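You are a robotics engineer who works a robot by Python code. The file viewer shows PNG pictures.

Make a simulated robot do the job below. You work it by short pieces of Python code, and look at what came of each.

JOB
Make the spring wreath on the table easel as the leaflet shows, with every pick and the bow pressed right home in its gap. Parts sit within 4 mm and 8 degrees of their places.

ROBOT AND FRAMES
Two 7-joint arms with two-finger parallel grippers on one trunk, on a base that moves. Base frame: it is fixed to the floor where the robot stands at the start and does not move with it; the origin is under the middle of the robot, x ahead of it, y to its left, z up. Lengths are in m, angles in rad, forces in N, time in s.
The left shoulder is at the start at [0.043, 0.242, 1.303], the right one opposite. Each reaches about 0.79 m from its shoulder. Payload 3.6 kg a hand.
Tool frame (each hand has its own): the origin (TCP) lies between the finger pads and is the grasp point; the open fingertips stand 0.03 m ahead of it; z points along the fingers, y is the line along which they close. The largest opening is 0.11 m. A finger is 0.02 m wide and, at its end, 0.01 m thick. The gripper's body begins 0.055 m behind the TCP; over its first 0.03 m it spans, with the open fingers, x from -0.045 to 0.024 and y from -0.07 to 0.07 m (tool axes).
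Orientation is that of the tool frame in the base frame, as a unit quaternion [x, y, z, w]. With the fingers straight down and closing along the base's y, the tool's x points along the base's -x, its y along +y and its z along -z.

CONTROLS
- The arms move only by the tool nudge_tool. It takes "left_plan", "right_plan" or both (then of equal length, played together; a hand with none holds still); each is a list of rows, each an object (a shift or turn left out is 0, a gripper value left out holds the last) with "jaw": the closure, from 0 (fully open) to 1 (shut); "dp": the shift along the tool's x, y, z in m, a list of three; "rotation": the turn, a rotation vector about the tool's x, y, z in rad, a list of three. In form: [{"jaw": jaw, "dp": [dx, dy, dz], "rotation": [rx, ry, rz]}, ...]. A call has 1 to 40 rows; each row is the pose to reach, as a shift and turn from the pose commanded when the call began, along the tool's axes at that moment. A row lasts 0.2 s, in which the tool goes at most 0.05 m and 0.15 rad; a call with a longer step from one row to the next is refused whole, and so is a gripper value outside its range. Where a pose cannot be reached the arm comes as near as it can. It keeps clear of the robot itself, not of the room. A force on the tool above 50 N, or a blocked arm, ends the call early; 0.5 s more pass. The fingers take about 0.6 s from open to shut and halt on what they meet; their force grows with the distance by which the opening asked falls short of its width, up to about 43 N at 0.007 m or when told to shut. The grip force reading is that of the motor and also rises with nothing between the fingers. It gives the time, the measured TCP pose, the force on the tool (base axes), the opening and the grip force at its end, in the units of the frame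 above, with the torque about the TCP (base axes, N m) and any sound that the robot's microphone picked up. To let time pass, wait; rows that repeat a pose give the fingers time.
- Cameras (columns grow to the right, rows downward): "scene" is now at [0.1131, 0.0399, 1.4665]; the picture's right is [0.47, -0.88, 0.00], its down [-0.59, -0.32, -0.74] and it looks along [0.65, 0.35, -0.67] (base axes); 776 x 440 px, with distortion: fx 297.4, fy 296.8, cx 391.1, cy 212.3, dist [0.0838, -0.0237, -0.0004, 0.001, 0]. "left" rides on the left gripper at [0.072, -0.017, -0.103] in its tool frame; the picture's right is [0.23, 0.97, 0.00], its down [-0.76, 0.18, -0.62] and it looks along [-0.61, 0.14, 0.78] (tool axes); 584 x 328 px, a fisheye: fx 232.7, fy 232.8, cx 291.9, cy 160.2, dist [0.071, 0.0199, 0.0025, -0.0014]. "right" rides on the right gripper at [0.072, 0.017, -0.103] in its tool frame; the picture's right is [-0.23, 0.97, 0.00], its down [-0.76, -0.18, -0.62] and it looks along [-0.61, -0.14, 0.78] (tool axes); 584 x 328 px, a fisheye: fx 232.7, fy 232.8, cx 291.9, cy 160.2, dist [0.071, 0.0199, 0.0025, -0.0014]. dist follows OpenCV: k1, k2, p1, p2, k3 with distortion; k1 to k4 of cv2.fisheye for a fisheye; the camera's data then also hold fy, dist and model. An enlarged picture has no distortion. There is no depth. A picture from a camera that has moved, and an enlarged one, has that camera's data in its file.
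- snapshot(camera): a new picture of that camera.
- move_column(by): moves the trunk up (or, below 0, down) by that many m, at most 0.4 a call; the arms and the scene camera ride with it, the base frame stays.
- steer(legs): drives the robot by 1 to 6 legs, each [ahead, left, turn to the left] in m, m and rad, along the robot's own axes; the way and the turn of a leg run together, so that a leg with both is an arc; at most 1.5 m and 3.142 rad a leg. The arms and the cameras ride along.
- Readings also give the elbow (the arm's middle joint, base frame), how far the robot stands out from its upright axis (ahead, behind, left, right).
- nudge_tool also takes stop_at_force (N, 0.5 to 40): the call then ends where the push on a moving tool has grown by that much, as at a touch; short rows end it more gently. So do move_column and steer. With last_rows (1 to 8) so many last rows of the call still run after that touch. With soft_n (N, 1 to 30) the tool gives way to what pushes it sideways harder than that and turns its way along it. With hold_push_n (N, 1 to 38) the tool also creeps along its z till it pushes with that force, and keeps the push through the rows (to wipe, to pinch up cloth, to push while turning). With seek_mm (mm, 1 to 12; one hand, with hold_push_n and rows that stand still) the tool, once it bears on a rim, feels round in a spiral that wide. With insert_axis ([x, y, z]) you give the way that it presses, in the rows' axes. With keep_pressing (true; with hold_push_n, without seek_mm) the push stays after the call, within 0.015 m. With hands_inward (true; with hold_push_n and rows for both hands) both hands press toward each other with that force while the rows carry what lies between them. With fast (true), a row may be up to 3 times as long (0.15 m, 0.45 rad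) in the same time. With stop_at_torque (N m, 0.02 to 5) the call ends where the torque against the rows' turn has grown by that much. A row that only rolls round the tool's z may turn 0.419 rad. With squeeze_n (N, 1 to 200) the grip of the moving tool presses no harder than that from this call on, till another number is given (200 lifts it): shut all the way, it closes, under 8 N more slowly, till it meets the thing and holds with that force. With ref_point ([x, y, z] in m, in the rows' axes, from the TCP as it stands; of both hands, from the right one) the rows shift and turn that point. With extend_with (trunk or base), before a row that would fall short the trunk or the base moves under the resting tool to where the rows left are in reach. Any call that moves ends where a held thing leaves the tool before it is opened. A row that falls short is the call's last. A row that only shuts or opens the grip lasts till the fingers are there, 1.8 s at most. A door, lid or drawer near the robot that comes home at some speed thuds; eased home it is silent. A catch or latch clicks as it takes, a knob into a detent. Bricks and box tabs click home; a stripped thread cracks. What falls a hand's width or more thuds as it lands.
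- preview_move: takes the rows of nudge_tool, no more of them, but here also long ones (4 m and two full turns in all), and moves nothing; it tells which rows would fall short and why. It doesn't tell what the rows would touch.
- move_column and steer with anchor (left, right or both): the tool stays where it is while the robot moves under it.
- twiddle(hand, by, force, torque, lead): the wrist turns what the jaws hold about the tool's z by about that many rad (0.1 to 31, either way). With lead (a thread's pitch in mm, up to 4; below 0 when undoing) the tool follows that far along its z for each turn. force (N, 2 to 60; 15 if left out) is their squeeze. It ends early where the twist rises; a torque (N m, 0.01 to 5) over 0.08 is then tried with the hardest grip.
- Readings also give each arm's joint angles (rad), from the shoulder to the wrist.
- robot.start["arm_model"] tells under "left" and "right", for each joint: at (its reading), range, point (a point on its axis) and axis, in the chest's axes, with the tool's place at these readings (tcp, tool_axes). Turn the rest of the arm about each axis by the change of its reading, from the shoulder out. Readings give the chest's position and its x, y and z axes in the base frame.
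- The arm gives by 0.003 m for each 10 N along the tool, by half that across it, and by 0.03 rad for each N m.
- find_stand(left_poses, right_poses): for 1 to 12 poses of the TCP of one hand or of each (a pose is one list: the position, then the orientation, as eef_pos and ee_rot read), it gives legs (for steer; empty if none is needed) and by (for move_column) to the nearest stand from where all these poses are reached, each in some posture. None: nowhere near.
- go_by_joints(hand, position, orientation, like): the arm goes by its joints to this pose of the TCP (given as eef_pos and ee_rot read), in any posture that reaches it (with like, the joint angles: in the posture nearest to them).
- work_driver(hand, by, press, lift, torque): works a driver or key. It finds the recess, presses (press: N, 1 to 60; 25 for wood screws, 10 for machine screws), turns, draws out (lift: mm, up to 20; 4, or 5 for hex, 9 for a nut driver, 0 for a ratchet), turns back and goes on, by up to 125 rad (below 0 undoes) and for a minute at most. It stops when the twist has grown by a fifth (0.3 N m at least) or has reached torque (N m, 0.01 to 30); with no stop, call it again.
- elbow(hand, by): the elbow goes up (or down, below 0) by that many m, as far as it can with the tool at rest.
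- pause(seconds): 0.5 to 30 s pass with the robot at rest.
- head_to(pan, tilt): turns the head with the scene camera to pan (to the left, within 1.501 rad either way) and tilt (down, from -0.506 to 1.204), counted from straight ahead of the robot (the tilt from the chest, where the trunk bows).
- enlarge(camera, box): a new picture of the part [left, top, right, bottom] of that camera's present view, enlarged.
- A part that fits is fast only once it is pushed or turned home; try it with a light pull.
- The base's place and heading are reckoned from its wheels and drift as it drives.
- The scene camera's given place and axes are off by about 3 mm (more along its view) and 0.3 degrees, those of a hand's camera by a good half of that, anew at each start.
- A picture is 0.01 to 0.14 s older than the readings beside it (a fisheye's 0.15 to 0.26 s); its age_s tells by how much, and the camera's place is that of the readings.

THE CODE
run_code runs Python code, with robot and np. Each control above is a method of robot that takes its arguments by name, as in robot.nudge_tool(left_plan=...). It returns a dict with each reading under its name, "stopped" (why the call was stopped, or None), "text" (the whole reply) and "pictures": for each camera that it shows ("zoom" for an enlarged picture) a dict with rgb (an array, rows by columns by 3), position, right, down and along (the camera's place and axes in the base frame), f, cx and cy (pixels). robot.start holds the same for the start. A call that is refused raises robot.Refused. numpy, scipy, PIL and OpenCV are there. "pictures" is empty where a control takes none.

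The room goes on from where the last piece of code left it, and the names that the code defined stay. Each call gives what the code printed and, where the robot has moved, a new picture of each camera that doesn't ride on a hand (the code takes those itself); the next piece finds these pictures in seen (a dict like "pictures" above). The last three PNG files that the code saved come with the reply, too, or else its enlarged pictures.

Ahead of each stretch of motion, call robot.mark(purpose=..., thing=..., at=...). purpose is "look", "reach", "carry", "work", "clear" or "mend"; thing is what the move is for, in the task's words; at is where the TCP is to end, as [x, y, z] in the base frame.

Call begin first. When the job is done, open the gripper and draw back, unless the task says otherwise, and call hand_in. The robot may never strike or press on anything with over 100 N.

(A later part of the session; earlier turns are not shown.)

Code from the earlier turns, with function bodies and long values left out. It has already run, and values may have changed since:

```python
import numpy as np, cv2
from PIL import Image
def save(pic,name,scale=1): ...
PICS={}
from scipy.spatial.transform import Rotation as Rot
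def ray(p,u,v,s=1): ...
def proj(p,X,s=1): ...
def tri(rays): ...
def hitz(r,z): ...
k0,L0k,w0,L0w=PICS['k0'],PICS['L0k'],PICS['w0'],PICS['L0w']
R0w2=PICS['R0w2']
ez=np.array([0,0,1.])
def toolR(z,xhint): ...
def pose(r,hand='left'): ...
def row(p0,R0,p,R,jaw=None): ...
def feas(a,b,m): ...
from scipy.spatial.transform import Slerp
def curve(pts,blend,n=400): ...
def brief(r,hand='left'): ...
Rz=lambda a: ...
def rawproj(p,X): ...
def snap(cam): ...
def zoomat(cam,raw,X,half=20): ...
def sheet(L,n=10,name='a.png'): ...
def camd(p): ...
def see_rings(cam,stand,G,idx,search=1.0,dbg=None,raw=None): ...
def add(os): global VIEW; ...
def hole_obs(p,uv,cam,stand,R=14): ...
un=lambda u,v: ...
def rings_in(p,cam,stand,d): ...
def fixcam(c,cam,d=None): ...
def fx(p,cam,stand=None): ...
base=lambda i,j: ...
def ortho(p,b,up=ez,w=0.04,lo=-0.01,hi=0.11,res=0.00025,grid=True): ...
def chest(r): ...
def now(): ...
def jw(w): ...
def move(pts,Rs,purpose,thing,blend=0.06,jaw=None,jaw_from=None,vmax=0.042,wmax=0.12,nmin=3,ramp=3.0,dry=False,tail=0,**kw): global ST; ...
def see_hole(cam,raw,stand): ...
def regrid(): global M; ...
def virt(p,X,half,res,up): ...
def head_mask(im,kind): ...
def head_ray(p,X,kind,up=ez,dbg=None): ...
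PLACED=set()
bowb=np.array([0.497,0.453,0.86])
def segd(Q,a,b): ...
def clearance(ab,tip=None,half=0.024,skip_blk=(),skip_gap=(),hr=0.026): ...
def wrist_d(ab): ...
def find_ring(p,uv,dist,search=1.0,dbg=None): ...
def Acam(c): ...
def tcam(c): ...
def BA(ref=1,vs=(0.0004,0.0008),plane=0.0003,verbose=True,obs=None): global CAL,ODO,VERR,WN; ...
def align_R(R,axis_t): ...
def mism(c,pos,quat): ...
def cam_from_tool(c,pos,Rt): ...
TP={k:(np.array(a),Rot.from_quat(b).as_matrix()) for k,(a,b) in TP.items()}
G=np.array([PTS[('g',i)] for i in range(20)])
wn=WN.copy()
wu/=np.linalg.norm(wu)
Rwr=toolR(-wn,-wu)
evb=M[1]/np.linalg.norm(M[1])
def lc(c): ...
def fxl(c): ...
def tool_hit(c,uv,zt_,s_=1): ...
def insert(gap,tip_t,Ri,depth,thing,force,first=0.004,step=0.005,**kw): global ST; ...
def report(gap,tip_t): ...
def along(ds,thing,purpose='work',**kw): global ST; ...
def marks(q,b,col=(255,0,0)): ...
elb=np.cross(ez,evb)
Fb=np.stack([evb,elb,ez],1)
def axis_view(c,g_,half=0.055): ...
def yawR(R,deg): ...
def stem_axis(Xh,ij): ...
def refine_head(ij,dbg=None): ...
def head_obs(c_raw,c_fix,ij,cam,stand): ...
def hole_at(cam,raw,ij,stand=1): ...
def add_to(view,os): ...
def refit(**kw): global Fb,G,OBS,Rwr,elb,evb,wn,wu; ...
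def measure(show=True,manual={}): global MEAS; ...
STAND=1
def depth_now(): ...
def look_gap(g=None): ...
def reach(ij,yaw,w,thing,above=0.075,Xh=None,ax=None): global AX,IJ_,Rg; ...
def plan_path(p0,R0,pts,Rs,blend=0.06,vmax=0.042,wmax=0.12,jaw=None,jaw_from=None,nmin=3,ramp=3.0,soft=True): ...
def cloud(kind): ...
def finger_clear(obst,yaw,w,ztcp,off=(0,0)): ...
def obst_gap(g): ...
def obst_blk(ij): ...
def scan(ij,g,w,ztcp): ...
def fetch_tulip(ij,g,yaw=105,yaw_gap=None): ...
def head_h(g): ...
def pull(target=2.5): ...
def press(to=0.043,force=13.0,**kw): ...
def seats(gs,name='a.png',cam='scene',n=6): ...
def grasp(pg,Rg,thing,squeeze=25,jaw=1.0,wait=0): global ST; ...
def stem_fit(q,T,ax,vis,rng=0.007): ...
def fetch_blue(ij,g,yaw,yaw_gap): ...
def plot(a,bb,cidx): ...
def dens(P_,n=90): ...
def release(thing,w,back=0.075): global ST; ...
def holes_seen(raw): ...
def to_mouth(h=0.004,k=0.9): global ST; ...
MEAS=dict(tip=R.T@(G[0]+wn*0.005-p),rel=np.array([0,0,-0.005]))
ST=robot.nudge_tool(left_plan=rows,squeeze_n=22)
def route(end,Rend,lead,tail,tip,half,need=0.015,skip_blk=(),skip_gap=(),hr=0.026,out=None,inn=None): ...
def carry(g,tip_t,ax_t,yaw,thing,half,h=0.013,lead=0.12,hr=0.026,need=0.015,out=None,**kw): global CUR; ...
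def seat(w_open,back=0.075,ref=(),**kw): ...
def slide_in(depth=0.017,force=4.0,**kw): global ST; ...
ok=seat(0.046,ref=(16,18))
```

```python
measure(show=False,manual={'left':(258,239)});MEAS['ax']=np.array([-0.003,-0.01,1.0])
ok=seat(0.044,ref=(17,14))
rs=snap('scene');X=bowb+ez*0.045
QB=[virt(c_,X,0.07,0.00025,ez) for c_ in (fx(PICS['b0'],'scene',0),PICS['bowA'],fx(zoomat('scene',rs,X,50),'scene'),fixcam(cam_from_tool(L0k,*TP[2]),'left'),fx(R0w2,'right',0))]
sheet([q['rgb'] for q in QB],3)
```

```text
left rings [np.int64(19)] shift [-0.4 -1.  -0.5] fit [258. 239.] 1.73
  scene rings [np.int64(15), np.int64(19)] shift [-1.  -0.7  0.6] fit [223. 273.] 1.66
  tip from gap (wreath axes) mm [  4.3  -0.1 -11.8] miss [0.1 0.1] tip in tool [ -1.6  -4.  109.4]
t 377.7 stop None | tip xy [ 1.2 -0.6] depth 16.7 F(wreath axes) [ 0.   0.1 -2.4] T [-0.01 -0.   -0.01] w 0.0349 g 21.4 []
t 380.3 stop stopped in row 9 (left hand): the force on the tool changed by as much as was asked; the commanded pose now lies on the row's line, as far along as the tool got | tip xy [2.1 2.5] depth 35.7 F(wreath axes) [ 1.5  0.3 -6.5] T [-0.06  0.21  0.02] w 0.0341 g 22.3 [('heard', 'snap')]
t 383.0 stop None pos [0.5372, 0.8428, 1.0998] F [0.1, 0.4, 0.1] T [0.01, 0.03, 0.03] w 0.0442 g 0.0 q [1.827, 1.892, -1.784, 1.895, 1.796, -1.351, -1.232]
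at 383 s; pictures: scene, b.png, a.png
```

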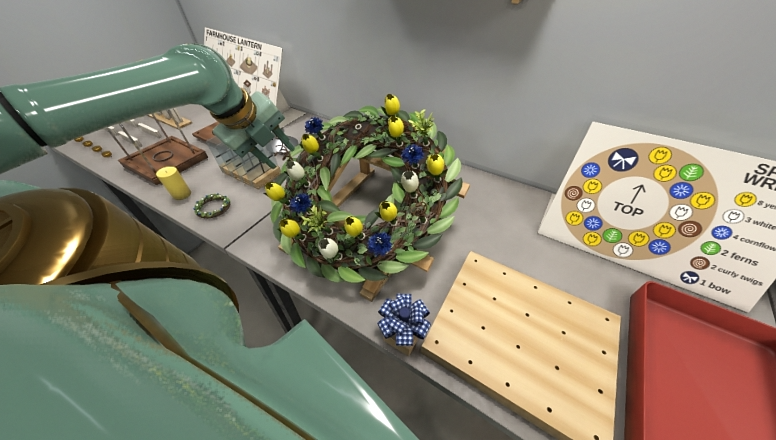

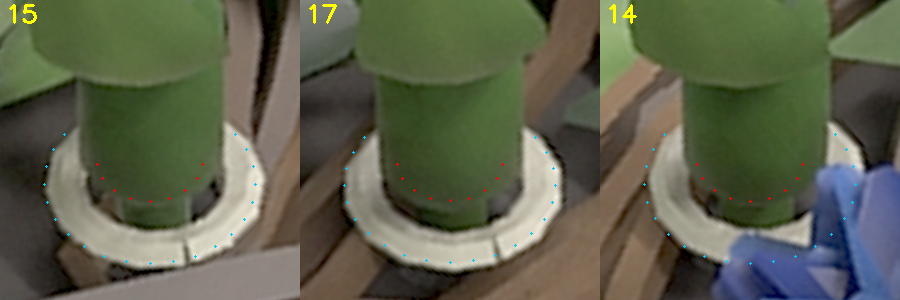

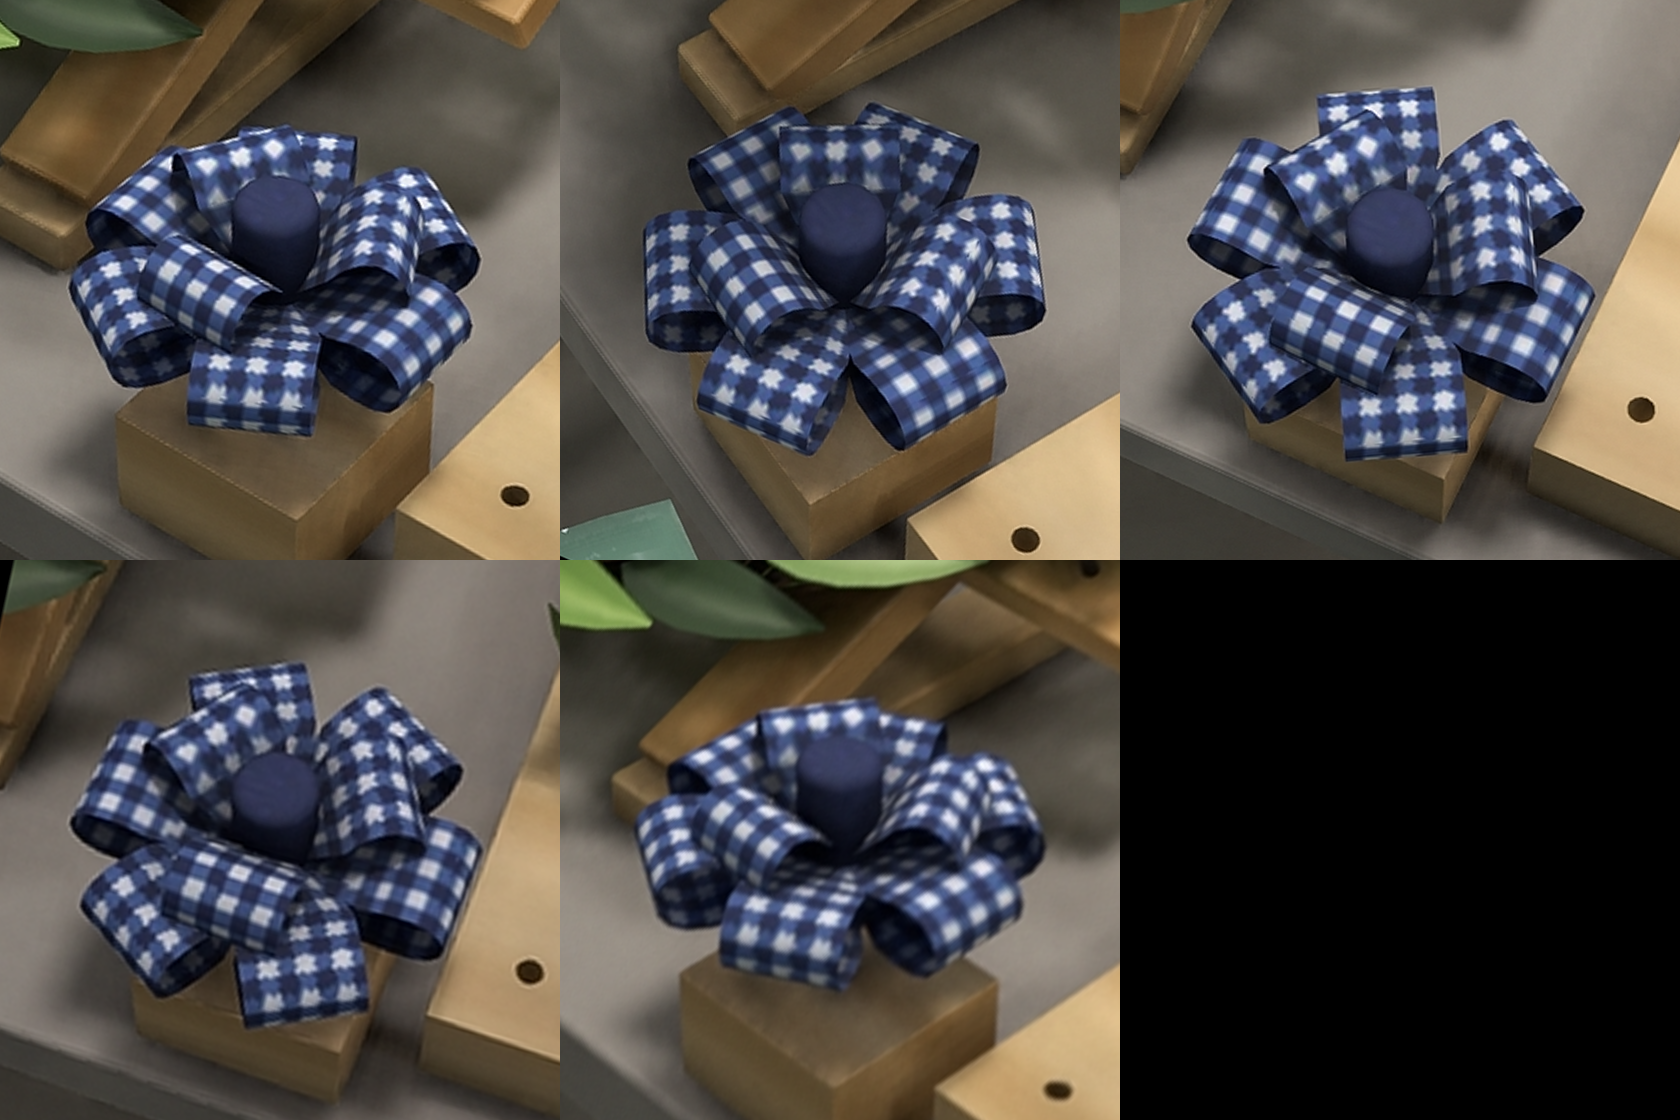

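```python
Kx,e=tri([ray(q,*uv) for q,uv in zip(QB,[(276,202),(283,210),(271,219),(276,225),(279,197)])]);print('knot top',Kx,e*1e3,'dia',86*0.25*np.linalg.norm(Kx-QB[1]['position'])/np.linalg.norm(X-QB[1]['position']))
Cf,e=tri([ray(q,*uv) for q,uv in zip(QB,[(297,517),(249,504),(325,478),(338,515),(272,528)])]);print('stand front corner',(Fb.T@(Cf-Kx)*1e3).round(1),e*1e3,Cf[2])
Cl=hitz(ray(QB[4],121,411),Cf[2]);Cr=hitz(ray(QB[4],437,426),Cf[2]);print((Fb.T@(Cl-Kx)*1e3).round(1),(Fb.T@(Cr-Kx)*1e3).round(1),'centre',(Fb.T@((Cl+Cr)/2-Kx)*1e3).round(1))
for nm,obs_ in (('inner back-left, left end',[(0,173,157),(1,221,128),(4,198,154)]),('inner back-left, right end',[(0,292,126),(1,337,128),(4,316,138)]),('inner front, left end',[(0,160,240),(1,148,232),(4,150,232),(2,168,270)]),('outer front, low left',[(0,188,425),(1,138,410),(2,226,459),(4,161,398)])):
    Y,e=tri([ray(QB[k],u,v) for k,u,v in obs_]);d=Fb.T@(Y-Kx)*1e3;print(nm,d.round(1),'r',np.hypot(*d[:2]).round(),'az',np.degrees(np.arctan2(d[1],d[0])).round(),(e*1e3).round(1))
L=[]
for q in (QB[4],QB[0]): L.append(ortho(q,np.array([Kx[0],Kx[1],Cf[2]]),w=0.065,lo=-0.02,hi=0.10,res=0.0002))
sheet(L,2)
```

```text
knot top [0.4997 0.4569 0.9273] [0.1929 0.752  1.3412 1.9259 0.2626] dia 20.986363558761106
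stand front corner [-32.7 -31.2 -68.9] [1.7142 1.6057 2.7654 5.7202 0.6773] 0.8584573655841787
[-31.3  27.4 -68.9] [ 24.9 -33.2 -68.9] centre [ -3.2  -2.9 -68.9]
inner back-left, left end [ 4.9 36.3 -8.9] r 37.0 az 82.0 [0.5 0.5 0.3]
inner back-left, right end [27.3 16.1 -3.6] r 32.0 az 31.0 [0.2 0.3 0.4]
inner front, left end [-24.   18.8  -7.1] r 31.0 az 142.0 [1.3 3.8 2.2 4.7]
outer front, low left [-50.  -11.3 -29.9] r 51.0 az -167.0 [0.5 0.9 0.7 0.8]
at 383 s; pictures: a.png
```

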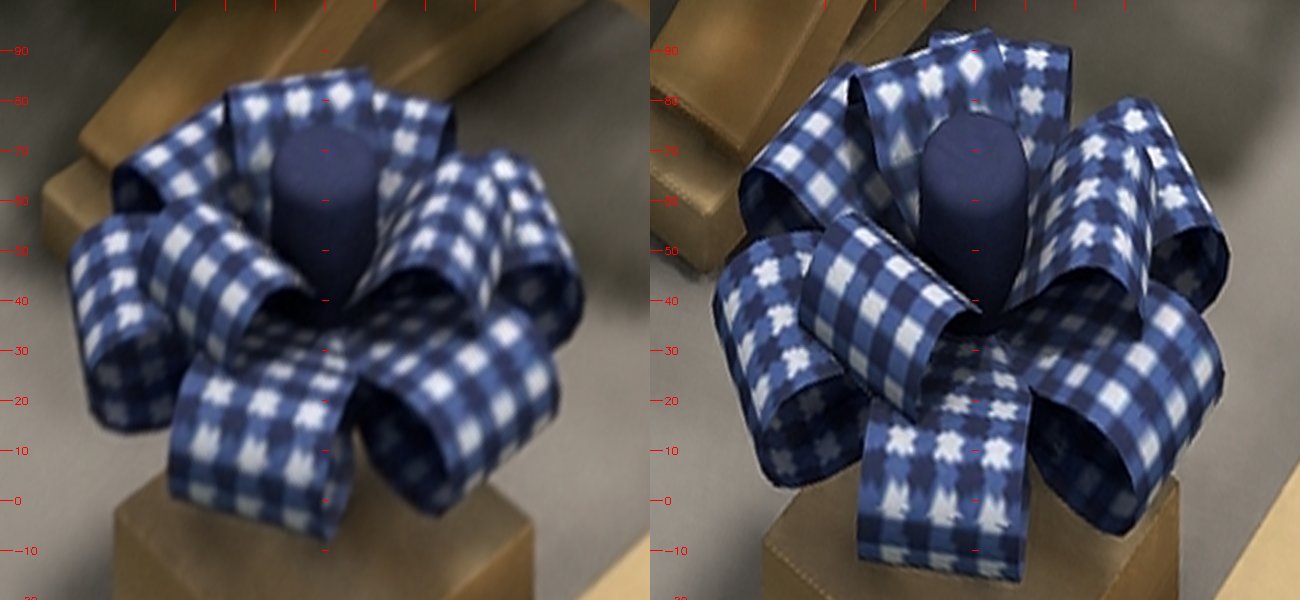

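```python
import inspect
print(pose(ST))
print(Kx,G[19],wn,wu,evb,elb)
```

```text
(array([0.5372, 0.8428, 1.0998]), array([[ 0.0659,  0.9116,  0.4058],
       [ 0.9923, -0.1026,  0.0693],
       [ 0.1048,  0.3981, -0.9113]]))
[0.4997 0.4569 0.9273] [0.7812 0.8454 1.0462] [-0.3999 -0.0684  0.914 ] [0.9009 0.154  0.4057] [ 0.9867  0.1628 -0.    ] [-0.1628  0.9867  0.    ]
at 383 s; pictures: none, as the robot has not moved
```

```python
raw=snap('scene');save(raw,'a.png',2)
z=zoomat('scene',raw,Kx-ez*0.02,40);save(z,'b.png',1)
print(list(PICS.keys()))
```

```text
['w0', 'k0', 'b0', 'L0k', 'L0w', 'R0w', 'L0all', 'R0w2', 's0all', 'leaf0', 'leaf1', 'k1', 'k1_0', 'k1_1', 'k1_2', 'k1_3', 'w2', 'k2', 'L1k', 'hov1', 'g1', 'c', 'bowA']
at 383 s; pictures: a.png, b.png
```

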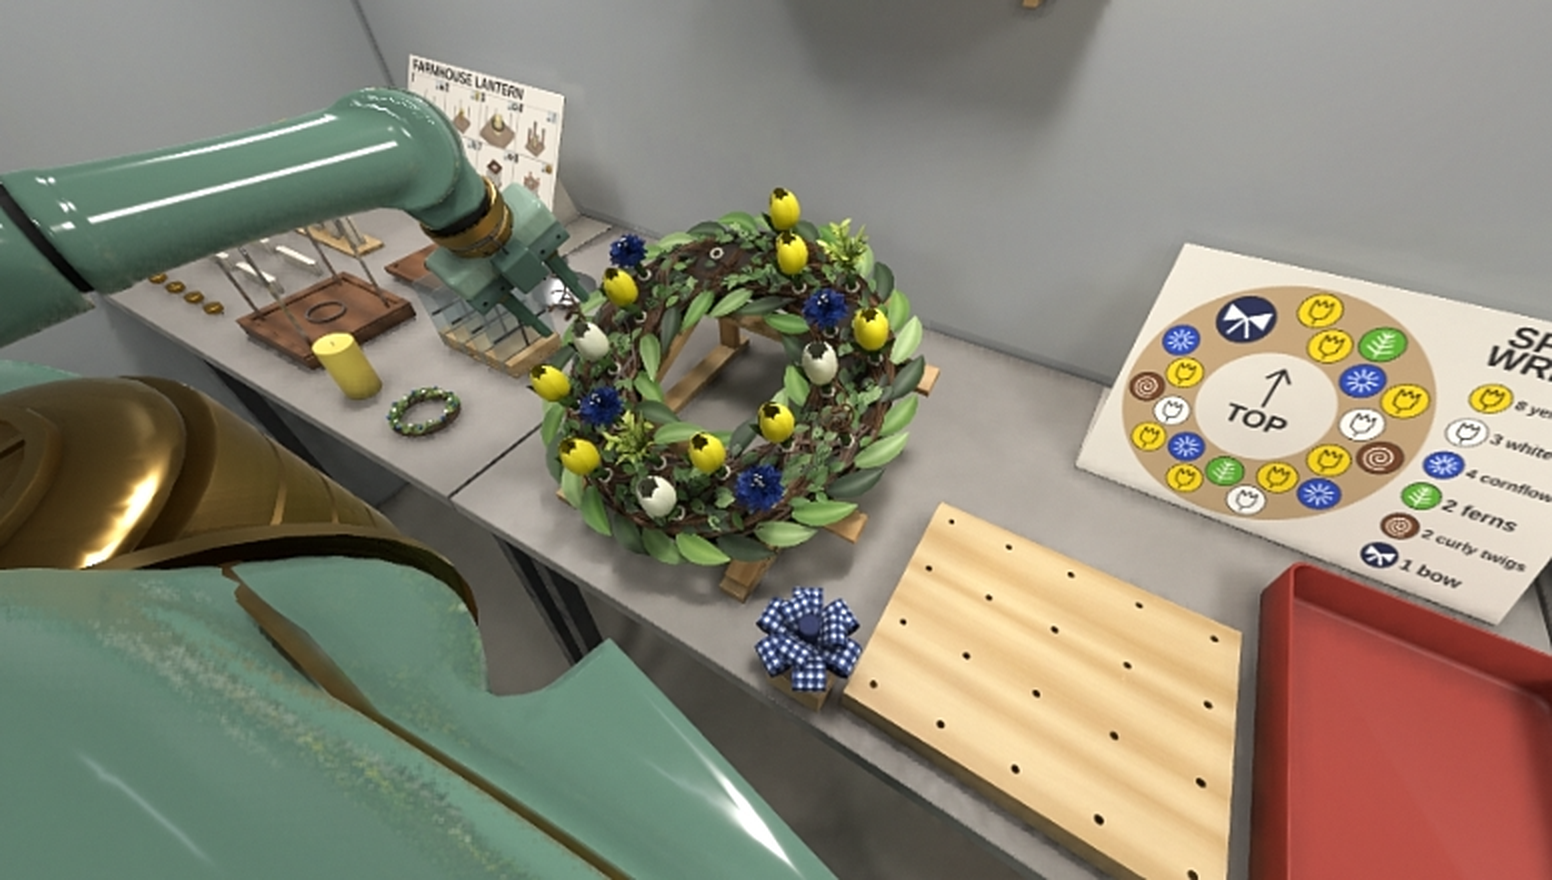

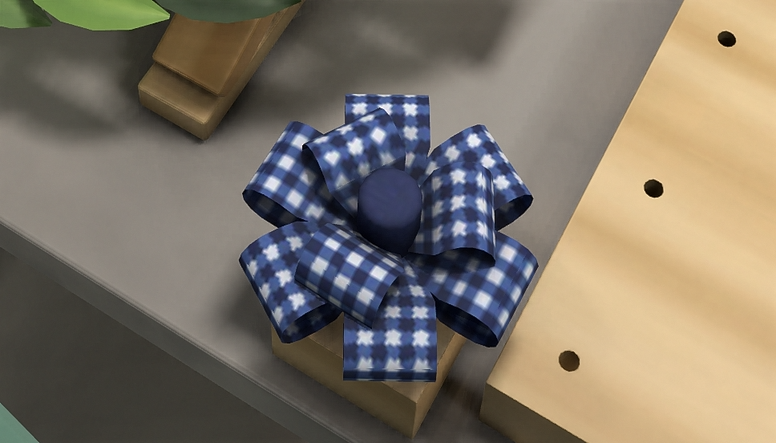

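```python
Rt=toolR(-ez,-evb)
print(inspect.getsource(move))
for yaw in (33,63,93):
    Rg=yawR(Rt,yaw);pg=Kx+ez*0.014
    Ri=yawR(Rwr,yaw);pe=G[19]+wn*(0.11-0.035)
    print(yaw,'wrist d',wrist_d([(pg,Rg)]),wrist_d([(pg+ez*0.07,Rg)]),wrist_d([(pe,Ri)]),wrist_d([(pe+wn*0.06,Ri)]))
    BOW_IN=False
    print('  clr',clearance([(pg+ez*0.07,Rg),(pg,Rg)],None,0.016),clearance([(pe+wn*0.06,Ri),(pe,Ri)],None,0.016))
    BOW_IN=True
    p0,R0=pose(ST)
    for p,R in((pg,Rg),(pe,Ri)): print('  ',robot.preview_move(left_plan=[row(p0,R0,p,R)])['text'][:200])
rr=snap('right');save(rr,'a.png',2)
rl=snap('left');save(rl,'b.png',2)
print(type(QB),len(QB))
L=[cv2.resize(q['rgb'],(400,400)) for q in QB];sheet(L,5,'c.png')
```

```text
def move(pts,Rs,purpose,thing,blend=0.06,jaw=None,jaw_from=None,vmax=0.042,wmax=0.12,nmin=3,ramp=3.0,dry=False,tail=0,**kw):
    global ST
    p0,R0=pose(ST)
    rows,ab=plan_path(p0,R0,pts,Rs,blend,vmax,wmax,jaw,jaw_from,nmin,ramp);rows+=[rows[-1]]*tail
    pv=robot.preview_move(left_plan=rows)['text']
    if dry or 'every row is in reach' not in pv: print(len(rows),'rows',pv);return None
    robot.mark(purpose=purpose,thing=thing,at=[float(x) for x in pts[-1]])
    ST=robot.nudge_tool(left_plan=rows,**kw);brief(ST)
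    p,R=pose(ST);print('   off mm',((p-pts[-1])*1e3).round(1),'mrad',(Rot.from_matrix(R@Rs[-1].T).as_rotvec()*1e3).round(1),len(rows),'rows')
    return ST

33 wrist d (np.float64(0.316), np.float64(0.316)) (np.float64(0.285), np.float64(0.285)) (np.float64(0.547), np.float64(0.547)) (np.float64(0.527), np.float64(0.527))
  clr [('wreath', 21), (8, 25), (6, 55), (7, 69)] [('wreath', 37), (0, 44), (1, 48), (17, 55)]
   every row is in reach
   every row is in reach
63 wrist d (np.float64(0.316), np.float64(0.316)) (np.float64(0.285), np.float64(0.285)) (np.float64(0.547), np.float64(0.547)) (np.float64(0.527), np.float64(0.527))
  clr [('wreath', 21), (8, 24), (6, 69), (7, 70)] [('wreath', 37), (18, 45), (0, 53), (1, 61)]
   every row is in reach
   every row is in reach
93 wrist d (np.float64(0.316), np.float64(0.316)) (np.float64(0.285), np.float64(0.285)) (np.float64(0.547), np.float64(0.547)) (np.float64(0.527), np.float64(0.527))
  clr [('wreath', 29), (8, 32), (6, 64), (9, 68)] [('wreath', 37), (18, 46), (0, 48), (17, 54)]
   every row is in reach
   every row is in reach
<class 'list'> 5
at 383 s; pictures: scene, a.png, b.png, c.png
```

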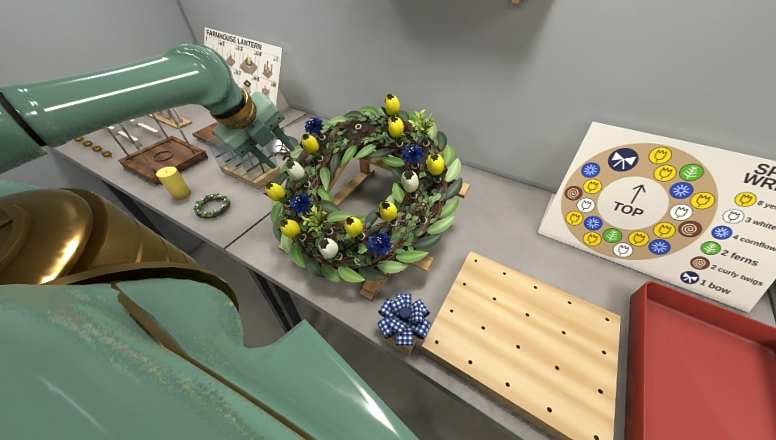

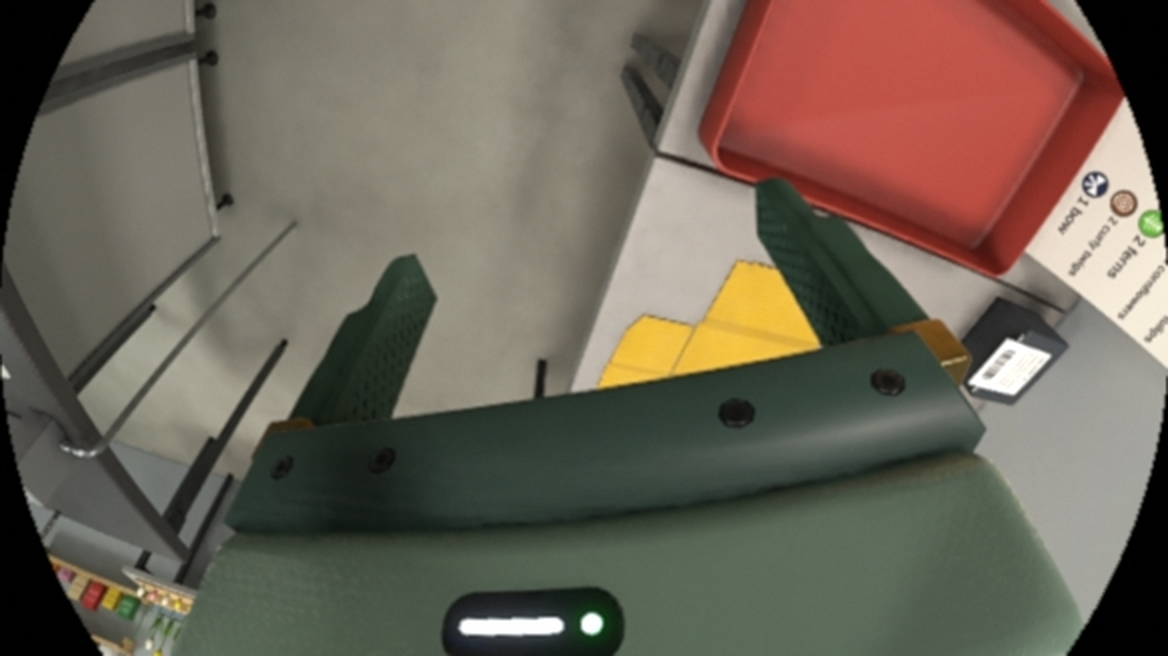

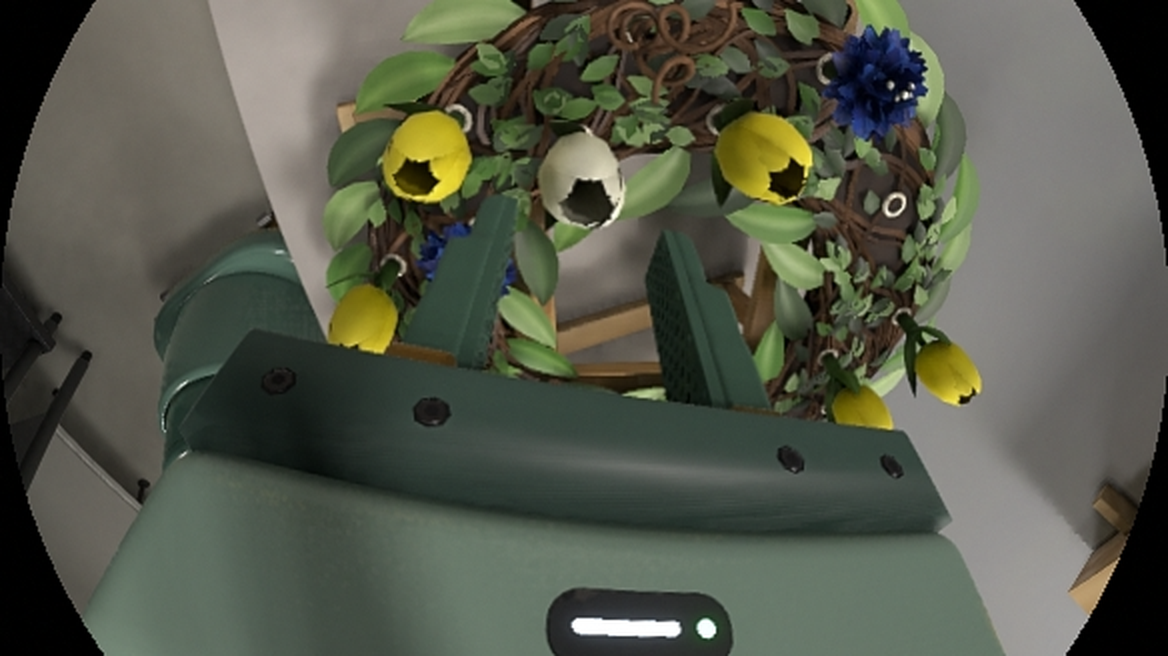

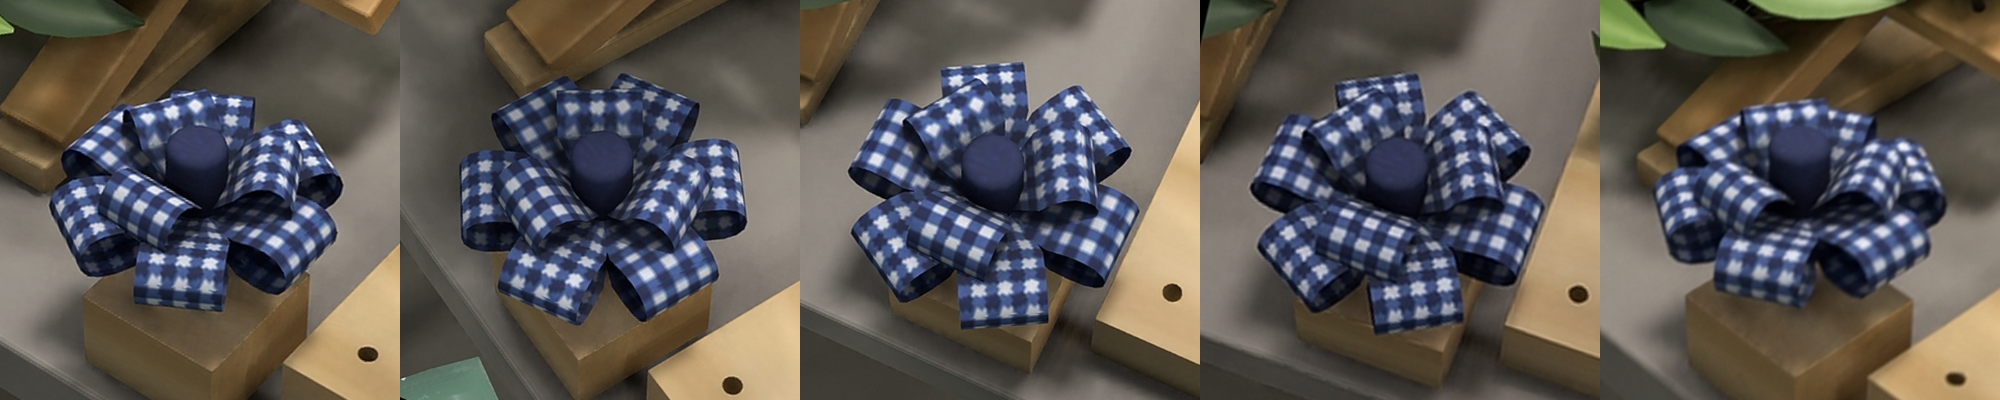

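```python
BOW_IN=False
for yaw in (63,123):
    Rg=yawR(Rt,yaw);pg=Kx+ez*0.014
    print(yaw,clearance([(pg+ez*0.07,Rg),(pg,Rg)],None,0.016))
YB=63
Rg=yawR(Rt,YB);hov=Kx+ez*0.058
rt=route(hov,Rg,0,0.02,None,0.022,need=0.018)
print(rt is not None)
if rt is not None:
    move(rt[0],rt[1],'reach','bow',blend=rt[2],jaw=jw(0.031),ramp=3.5)
    rl=snap('left');save(rl,'a.png',2)
    L=[];QH={}
    for cam in('left','scene'):
        raw=rl if cam=='left' else snap(cam)
        z=zoomat(cam,raw,Kx,60 if cam=='left' else 30);c=fx(lc(z) if cam=='left' else z,cam,STAND);q=virt(c,Kx,0.035,0.0001,ez if cam=='scene' else -Rg[:,0]);QH[cam]=q
        im=np.clip(255*(q['rgb']/255.)**0.6,0,255).astype(np.uint8)
        for a in np.linspace(0,2*np.pi,24,endpoint=False):
            u=proj(q,Kx+0.0105*(np.cos(a)*evb+np.sin(a)*elb));cv2.circle(im,(int(round(u[0])),int(round(u[1]))),2,(255,0,0),-1)
        L.append(im)
    sheet(L,2,'b.png')
```

```text
63 [('wreath', 21), (8, 24), (6, 69), (7, 70)]
123 [(8, 0), ('wreath', 40), (7, 47), (9, 49)]
route 0.48 m 17 rows [(15, 18), (8, 22), (7, 26), (17, 32)] (np.float64(0.282), np.float64(0.378))
True
t 386.5 stop None pos [0.499, 0.4561, 0.9831] F [-0.4, 0.5, -0.1] T [-0.02, -0.02, -0.01] w 0.0312 g 0.0 q [1.497, 0.911, -1.897, 2.321, 1.667, -1.578, 1.016]
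   off mm [-0.7 -0.8 -2.2] mrad [ 7.2  0.9 -2. ] 17 rows
at 387 s; pictures: scene, a.png, b.png
```

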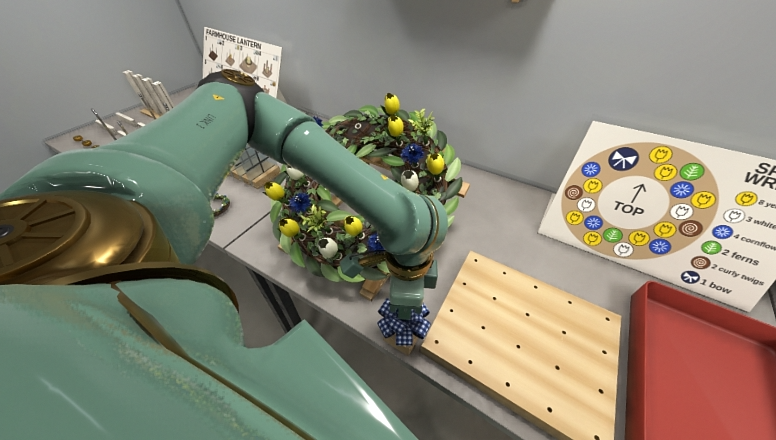

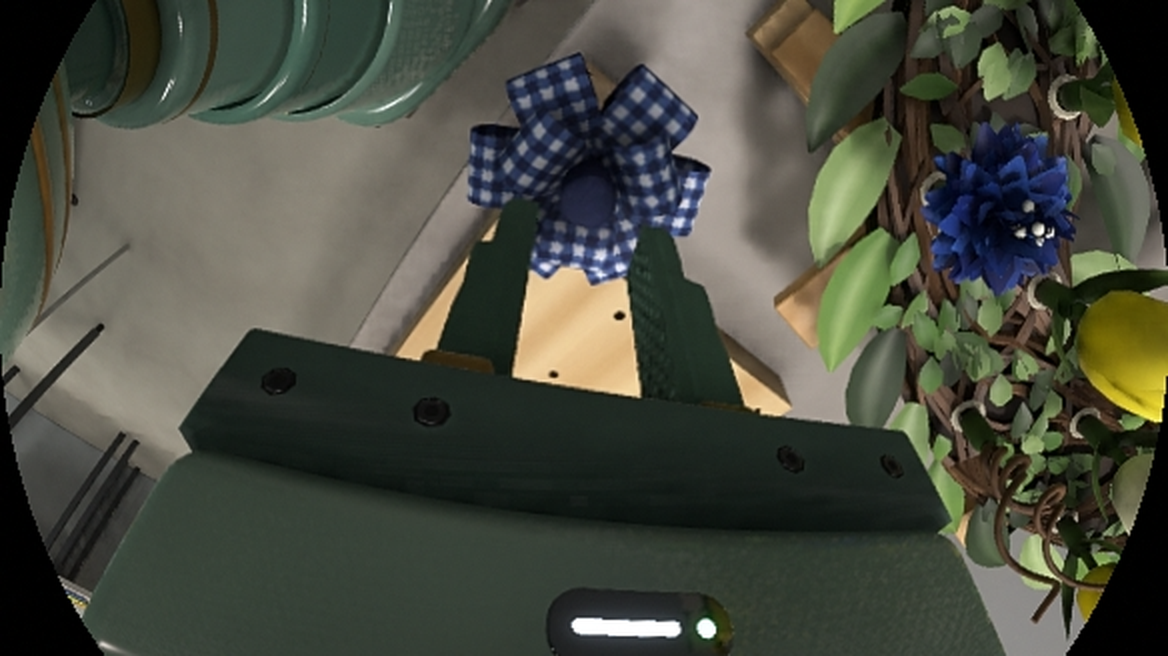

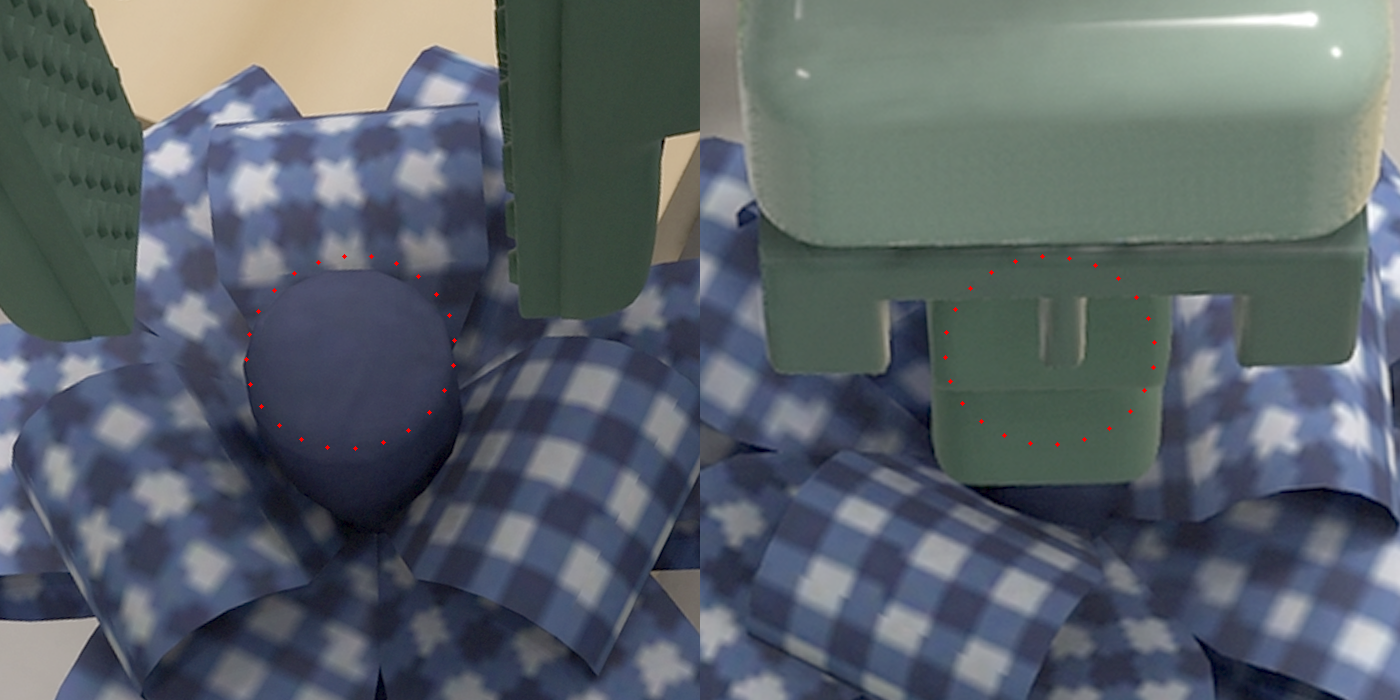

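```python
z=zoomat('left',rl,Kx-ez*0.04,90);c=fx(lc(z),'left',STAND);qh=virt(c,Kx-ez*0.035,0.08,0.00016,-Rg[:,0])
Sc=Kx-ez*0.069-evb*0.003-elb*0.003
def ov(q,Sc,rot=0,half=0.03):
    im=np.ascontiguousarray(np.clip(255*(q['rgb']/255.)**0.6,0,255).astype(np.uint8))
    e1=np.cos(rot)*evb+np.sin(rot)*elb;e2=np.cross(ez,e1)
    cs=[Sc+half*(a*e1+b*e2) for a,b in((1,1),(1,-1),(-1,-1),(-1,1),(1,1))]
    for A,B in zip(cs[:-1],cs[1:]):
        for t in np.linspace(0,1,13):
            u=proj(q,A+(B-A)*t);cv2.circle(im,(int(round(u[0])),int(round(u[1]))),1,(255,0,0),-1)
    for h in np.arange(0,0.1,0.01):
        u=proj(q,Kx-ez*h);cv2.circle(im,(int(round(u[0])),int(round(u[1]))),2,(255,255,0),-1)
    return im
Image.fromarray(ov(qh,Sc)).save('a.png')
print([q['rgb'].shape for q in QB],[q['position'].round(3) for q in QB],qh['position'])
sheet([ov(q,Sc) for q in QB],3,'b.png')
```

```text
[(560, 560, 3), (560, 560, 3), (560, 560, 3), (560, 560, 3), (560, 560, 3)] [array([0.108, 0.037, 1.468]), array([0.347, 0.119, 1.459]), array([0.287, 0.308, 1.457]), array([0.27 , 0.318, 1.371]), array([0.213, 0.028, 1.308])] [0.4443 0.5017 1.0851]
at 387 s; pictures: a.png, b.png
```

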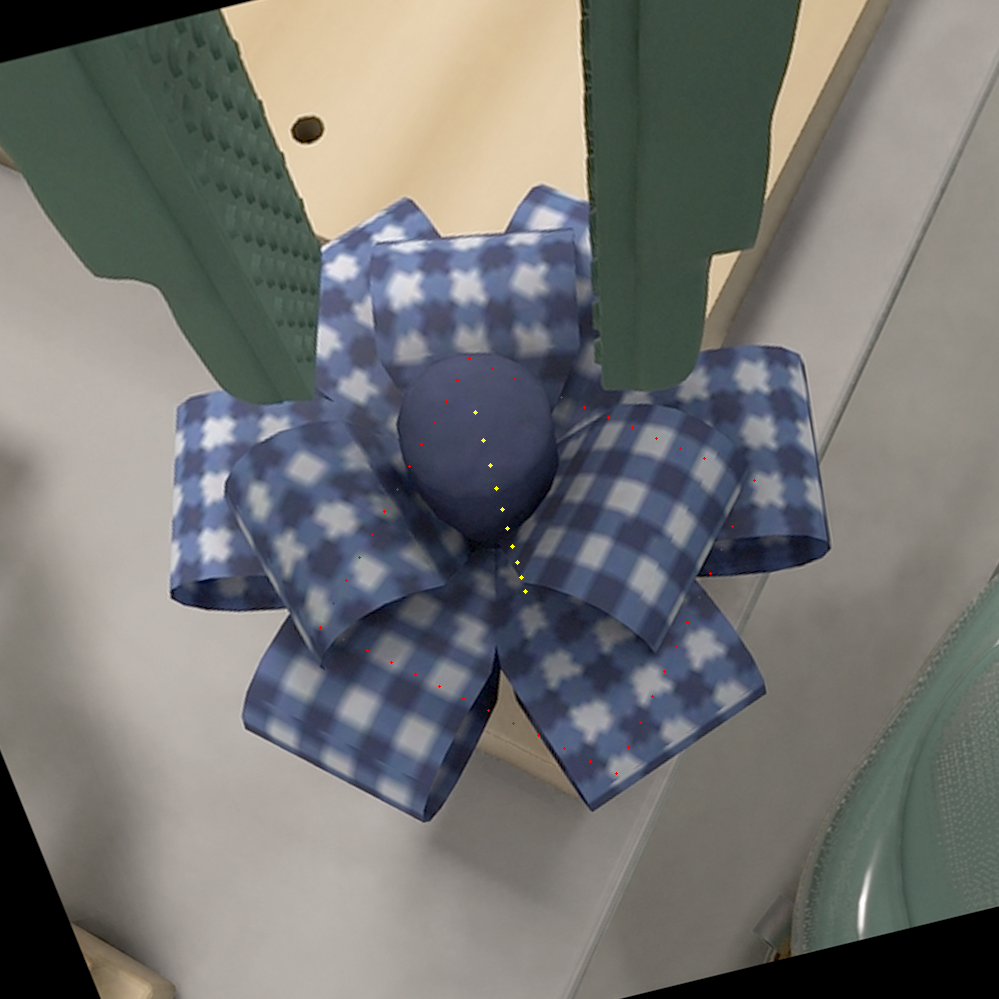

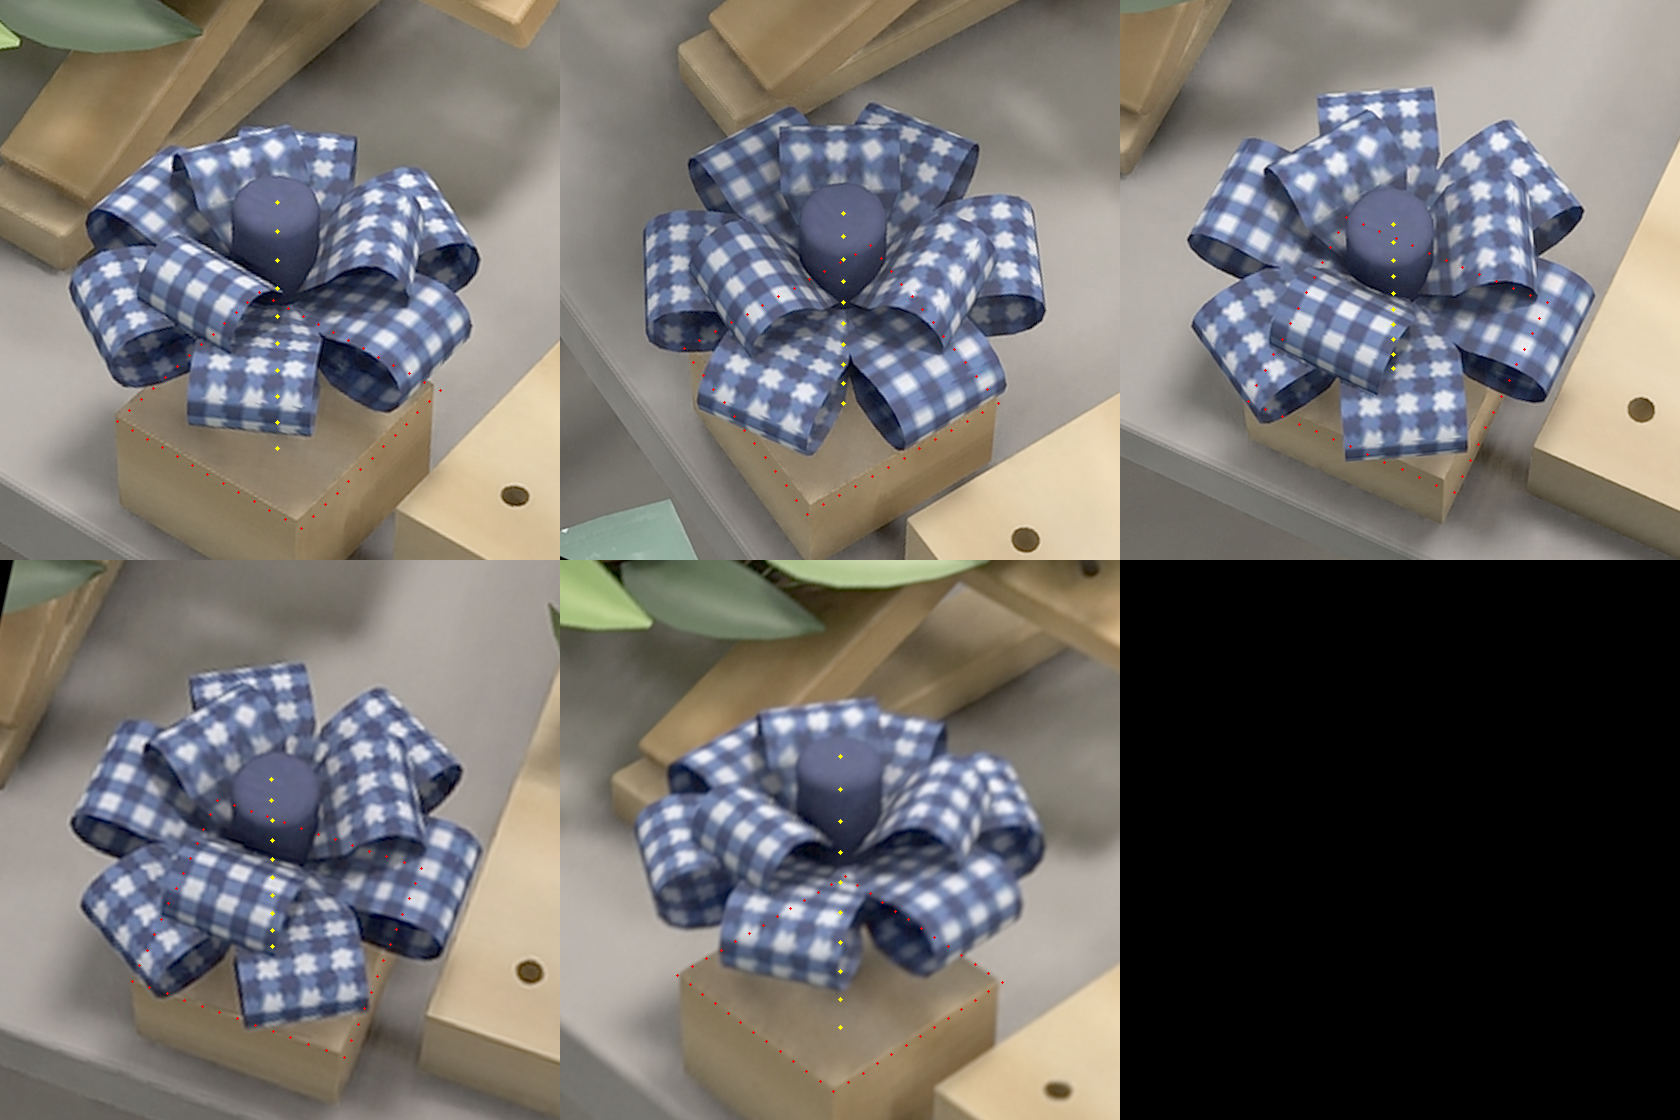

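```python
p0,R0=pose(ST)
K2=hitz(ray(QH['left'],352,358),Kx[2]-0.0005);print('knot',K2,(Rg.T@(K2-Kx)*1e3).round(1))
pg=K2+ez*0.012
rows=[row(p0,R0,np.r_[p0[:2]+(pg-p0)[:2]*min(1,2.5*f_),p0[2]+(pg[2]-p0[2])*f_],Rg) for f_ in np.linspace(0,1,10)[1:]]
robot.mark(purpose='reach',thing='bow',at=pg.tolist())
ST=robot.nudge_tool(left_plan=rows,stop_at_force=3.0);brief(ST);p,R=pose(ST);print('knot top in tool mm',(R.T@(K2-p)*1e3).round(1))
if ST['stopped'] is None:
    ST=robot.nudge_tool(left_plan=[{'jaw':1.0}],squeeze_n=22);brief(ST);p,R=pose(ST);print('knot top in tool mm',(R.T@(K2-p)*1e3).round(1),ST.get('heard'))
rl=snap('left');save(rl,'a.png',2)
z=zoomat('left',rl,Kx-ez*0.02,110);c=fx(lc(z),'left',STAND);qg=virt(c,Kx-ez*0.025,0.07,0.00014,-Rg[:,0])
Image.fromarray(ov(qg,Kx-ez*0.066)).save('b.png')
```

```text
knot [0.4991 0.4573 0.9268] [ 0.7 -0.2  0.5]
t 388.6 stop stopped in row 8 (left hand): the force on the tool changed by as much as was asked; the commanded pose now lies on the row's line, as far along as the tool got pos [0.4992, 0.4551, 0.9536] F [-0.1, 0.5, -0.3] T [0.02, -0.04, 0.0] w 0.0312 g 0.0 q [1.414, 0.894, -1.909, 2.271, 1.557, -1.525, 0.991]
knot top in tool mm [ 2.   1.2 26.8]
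at 389 s; pictures: scene, a.png, b.png
```

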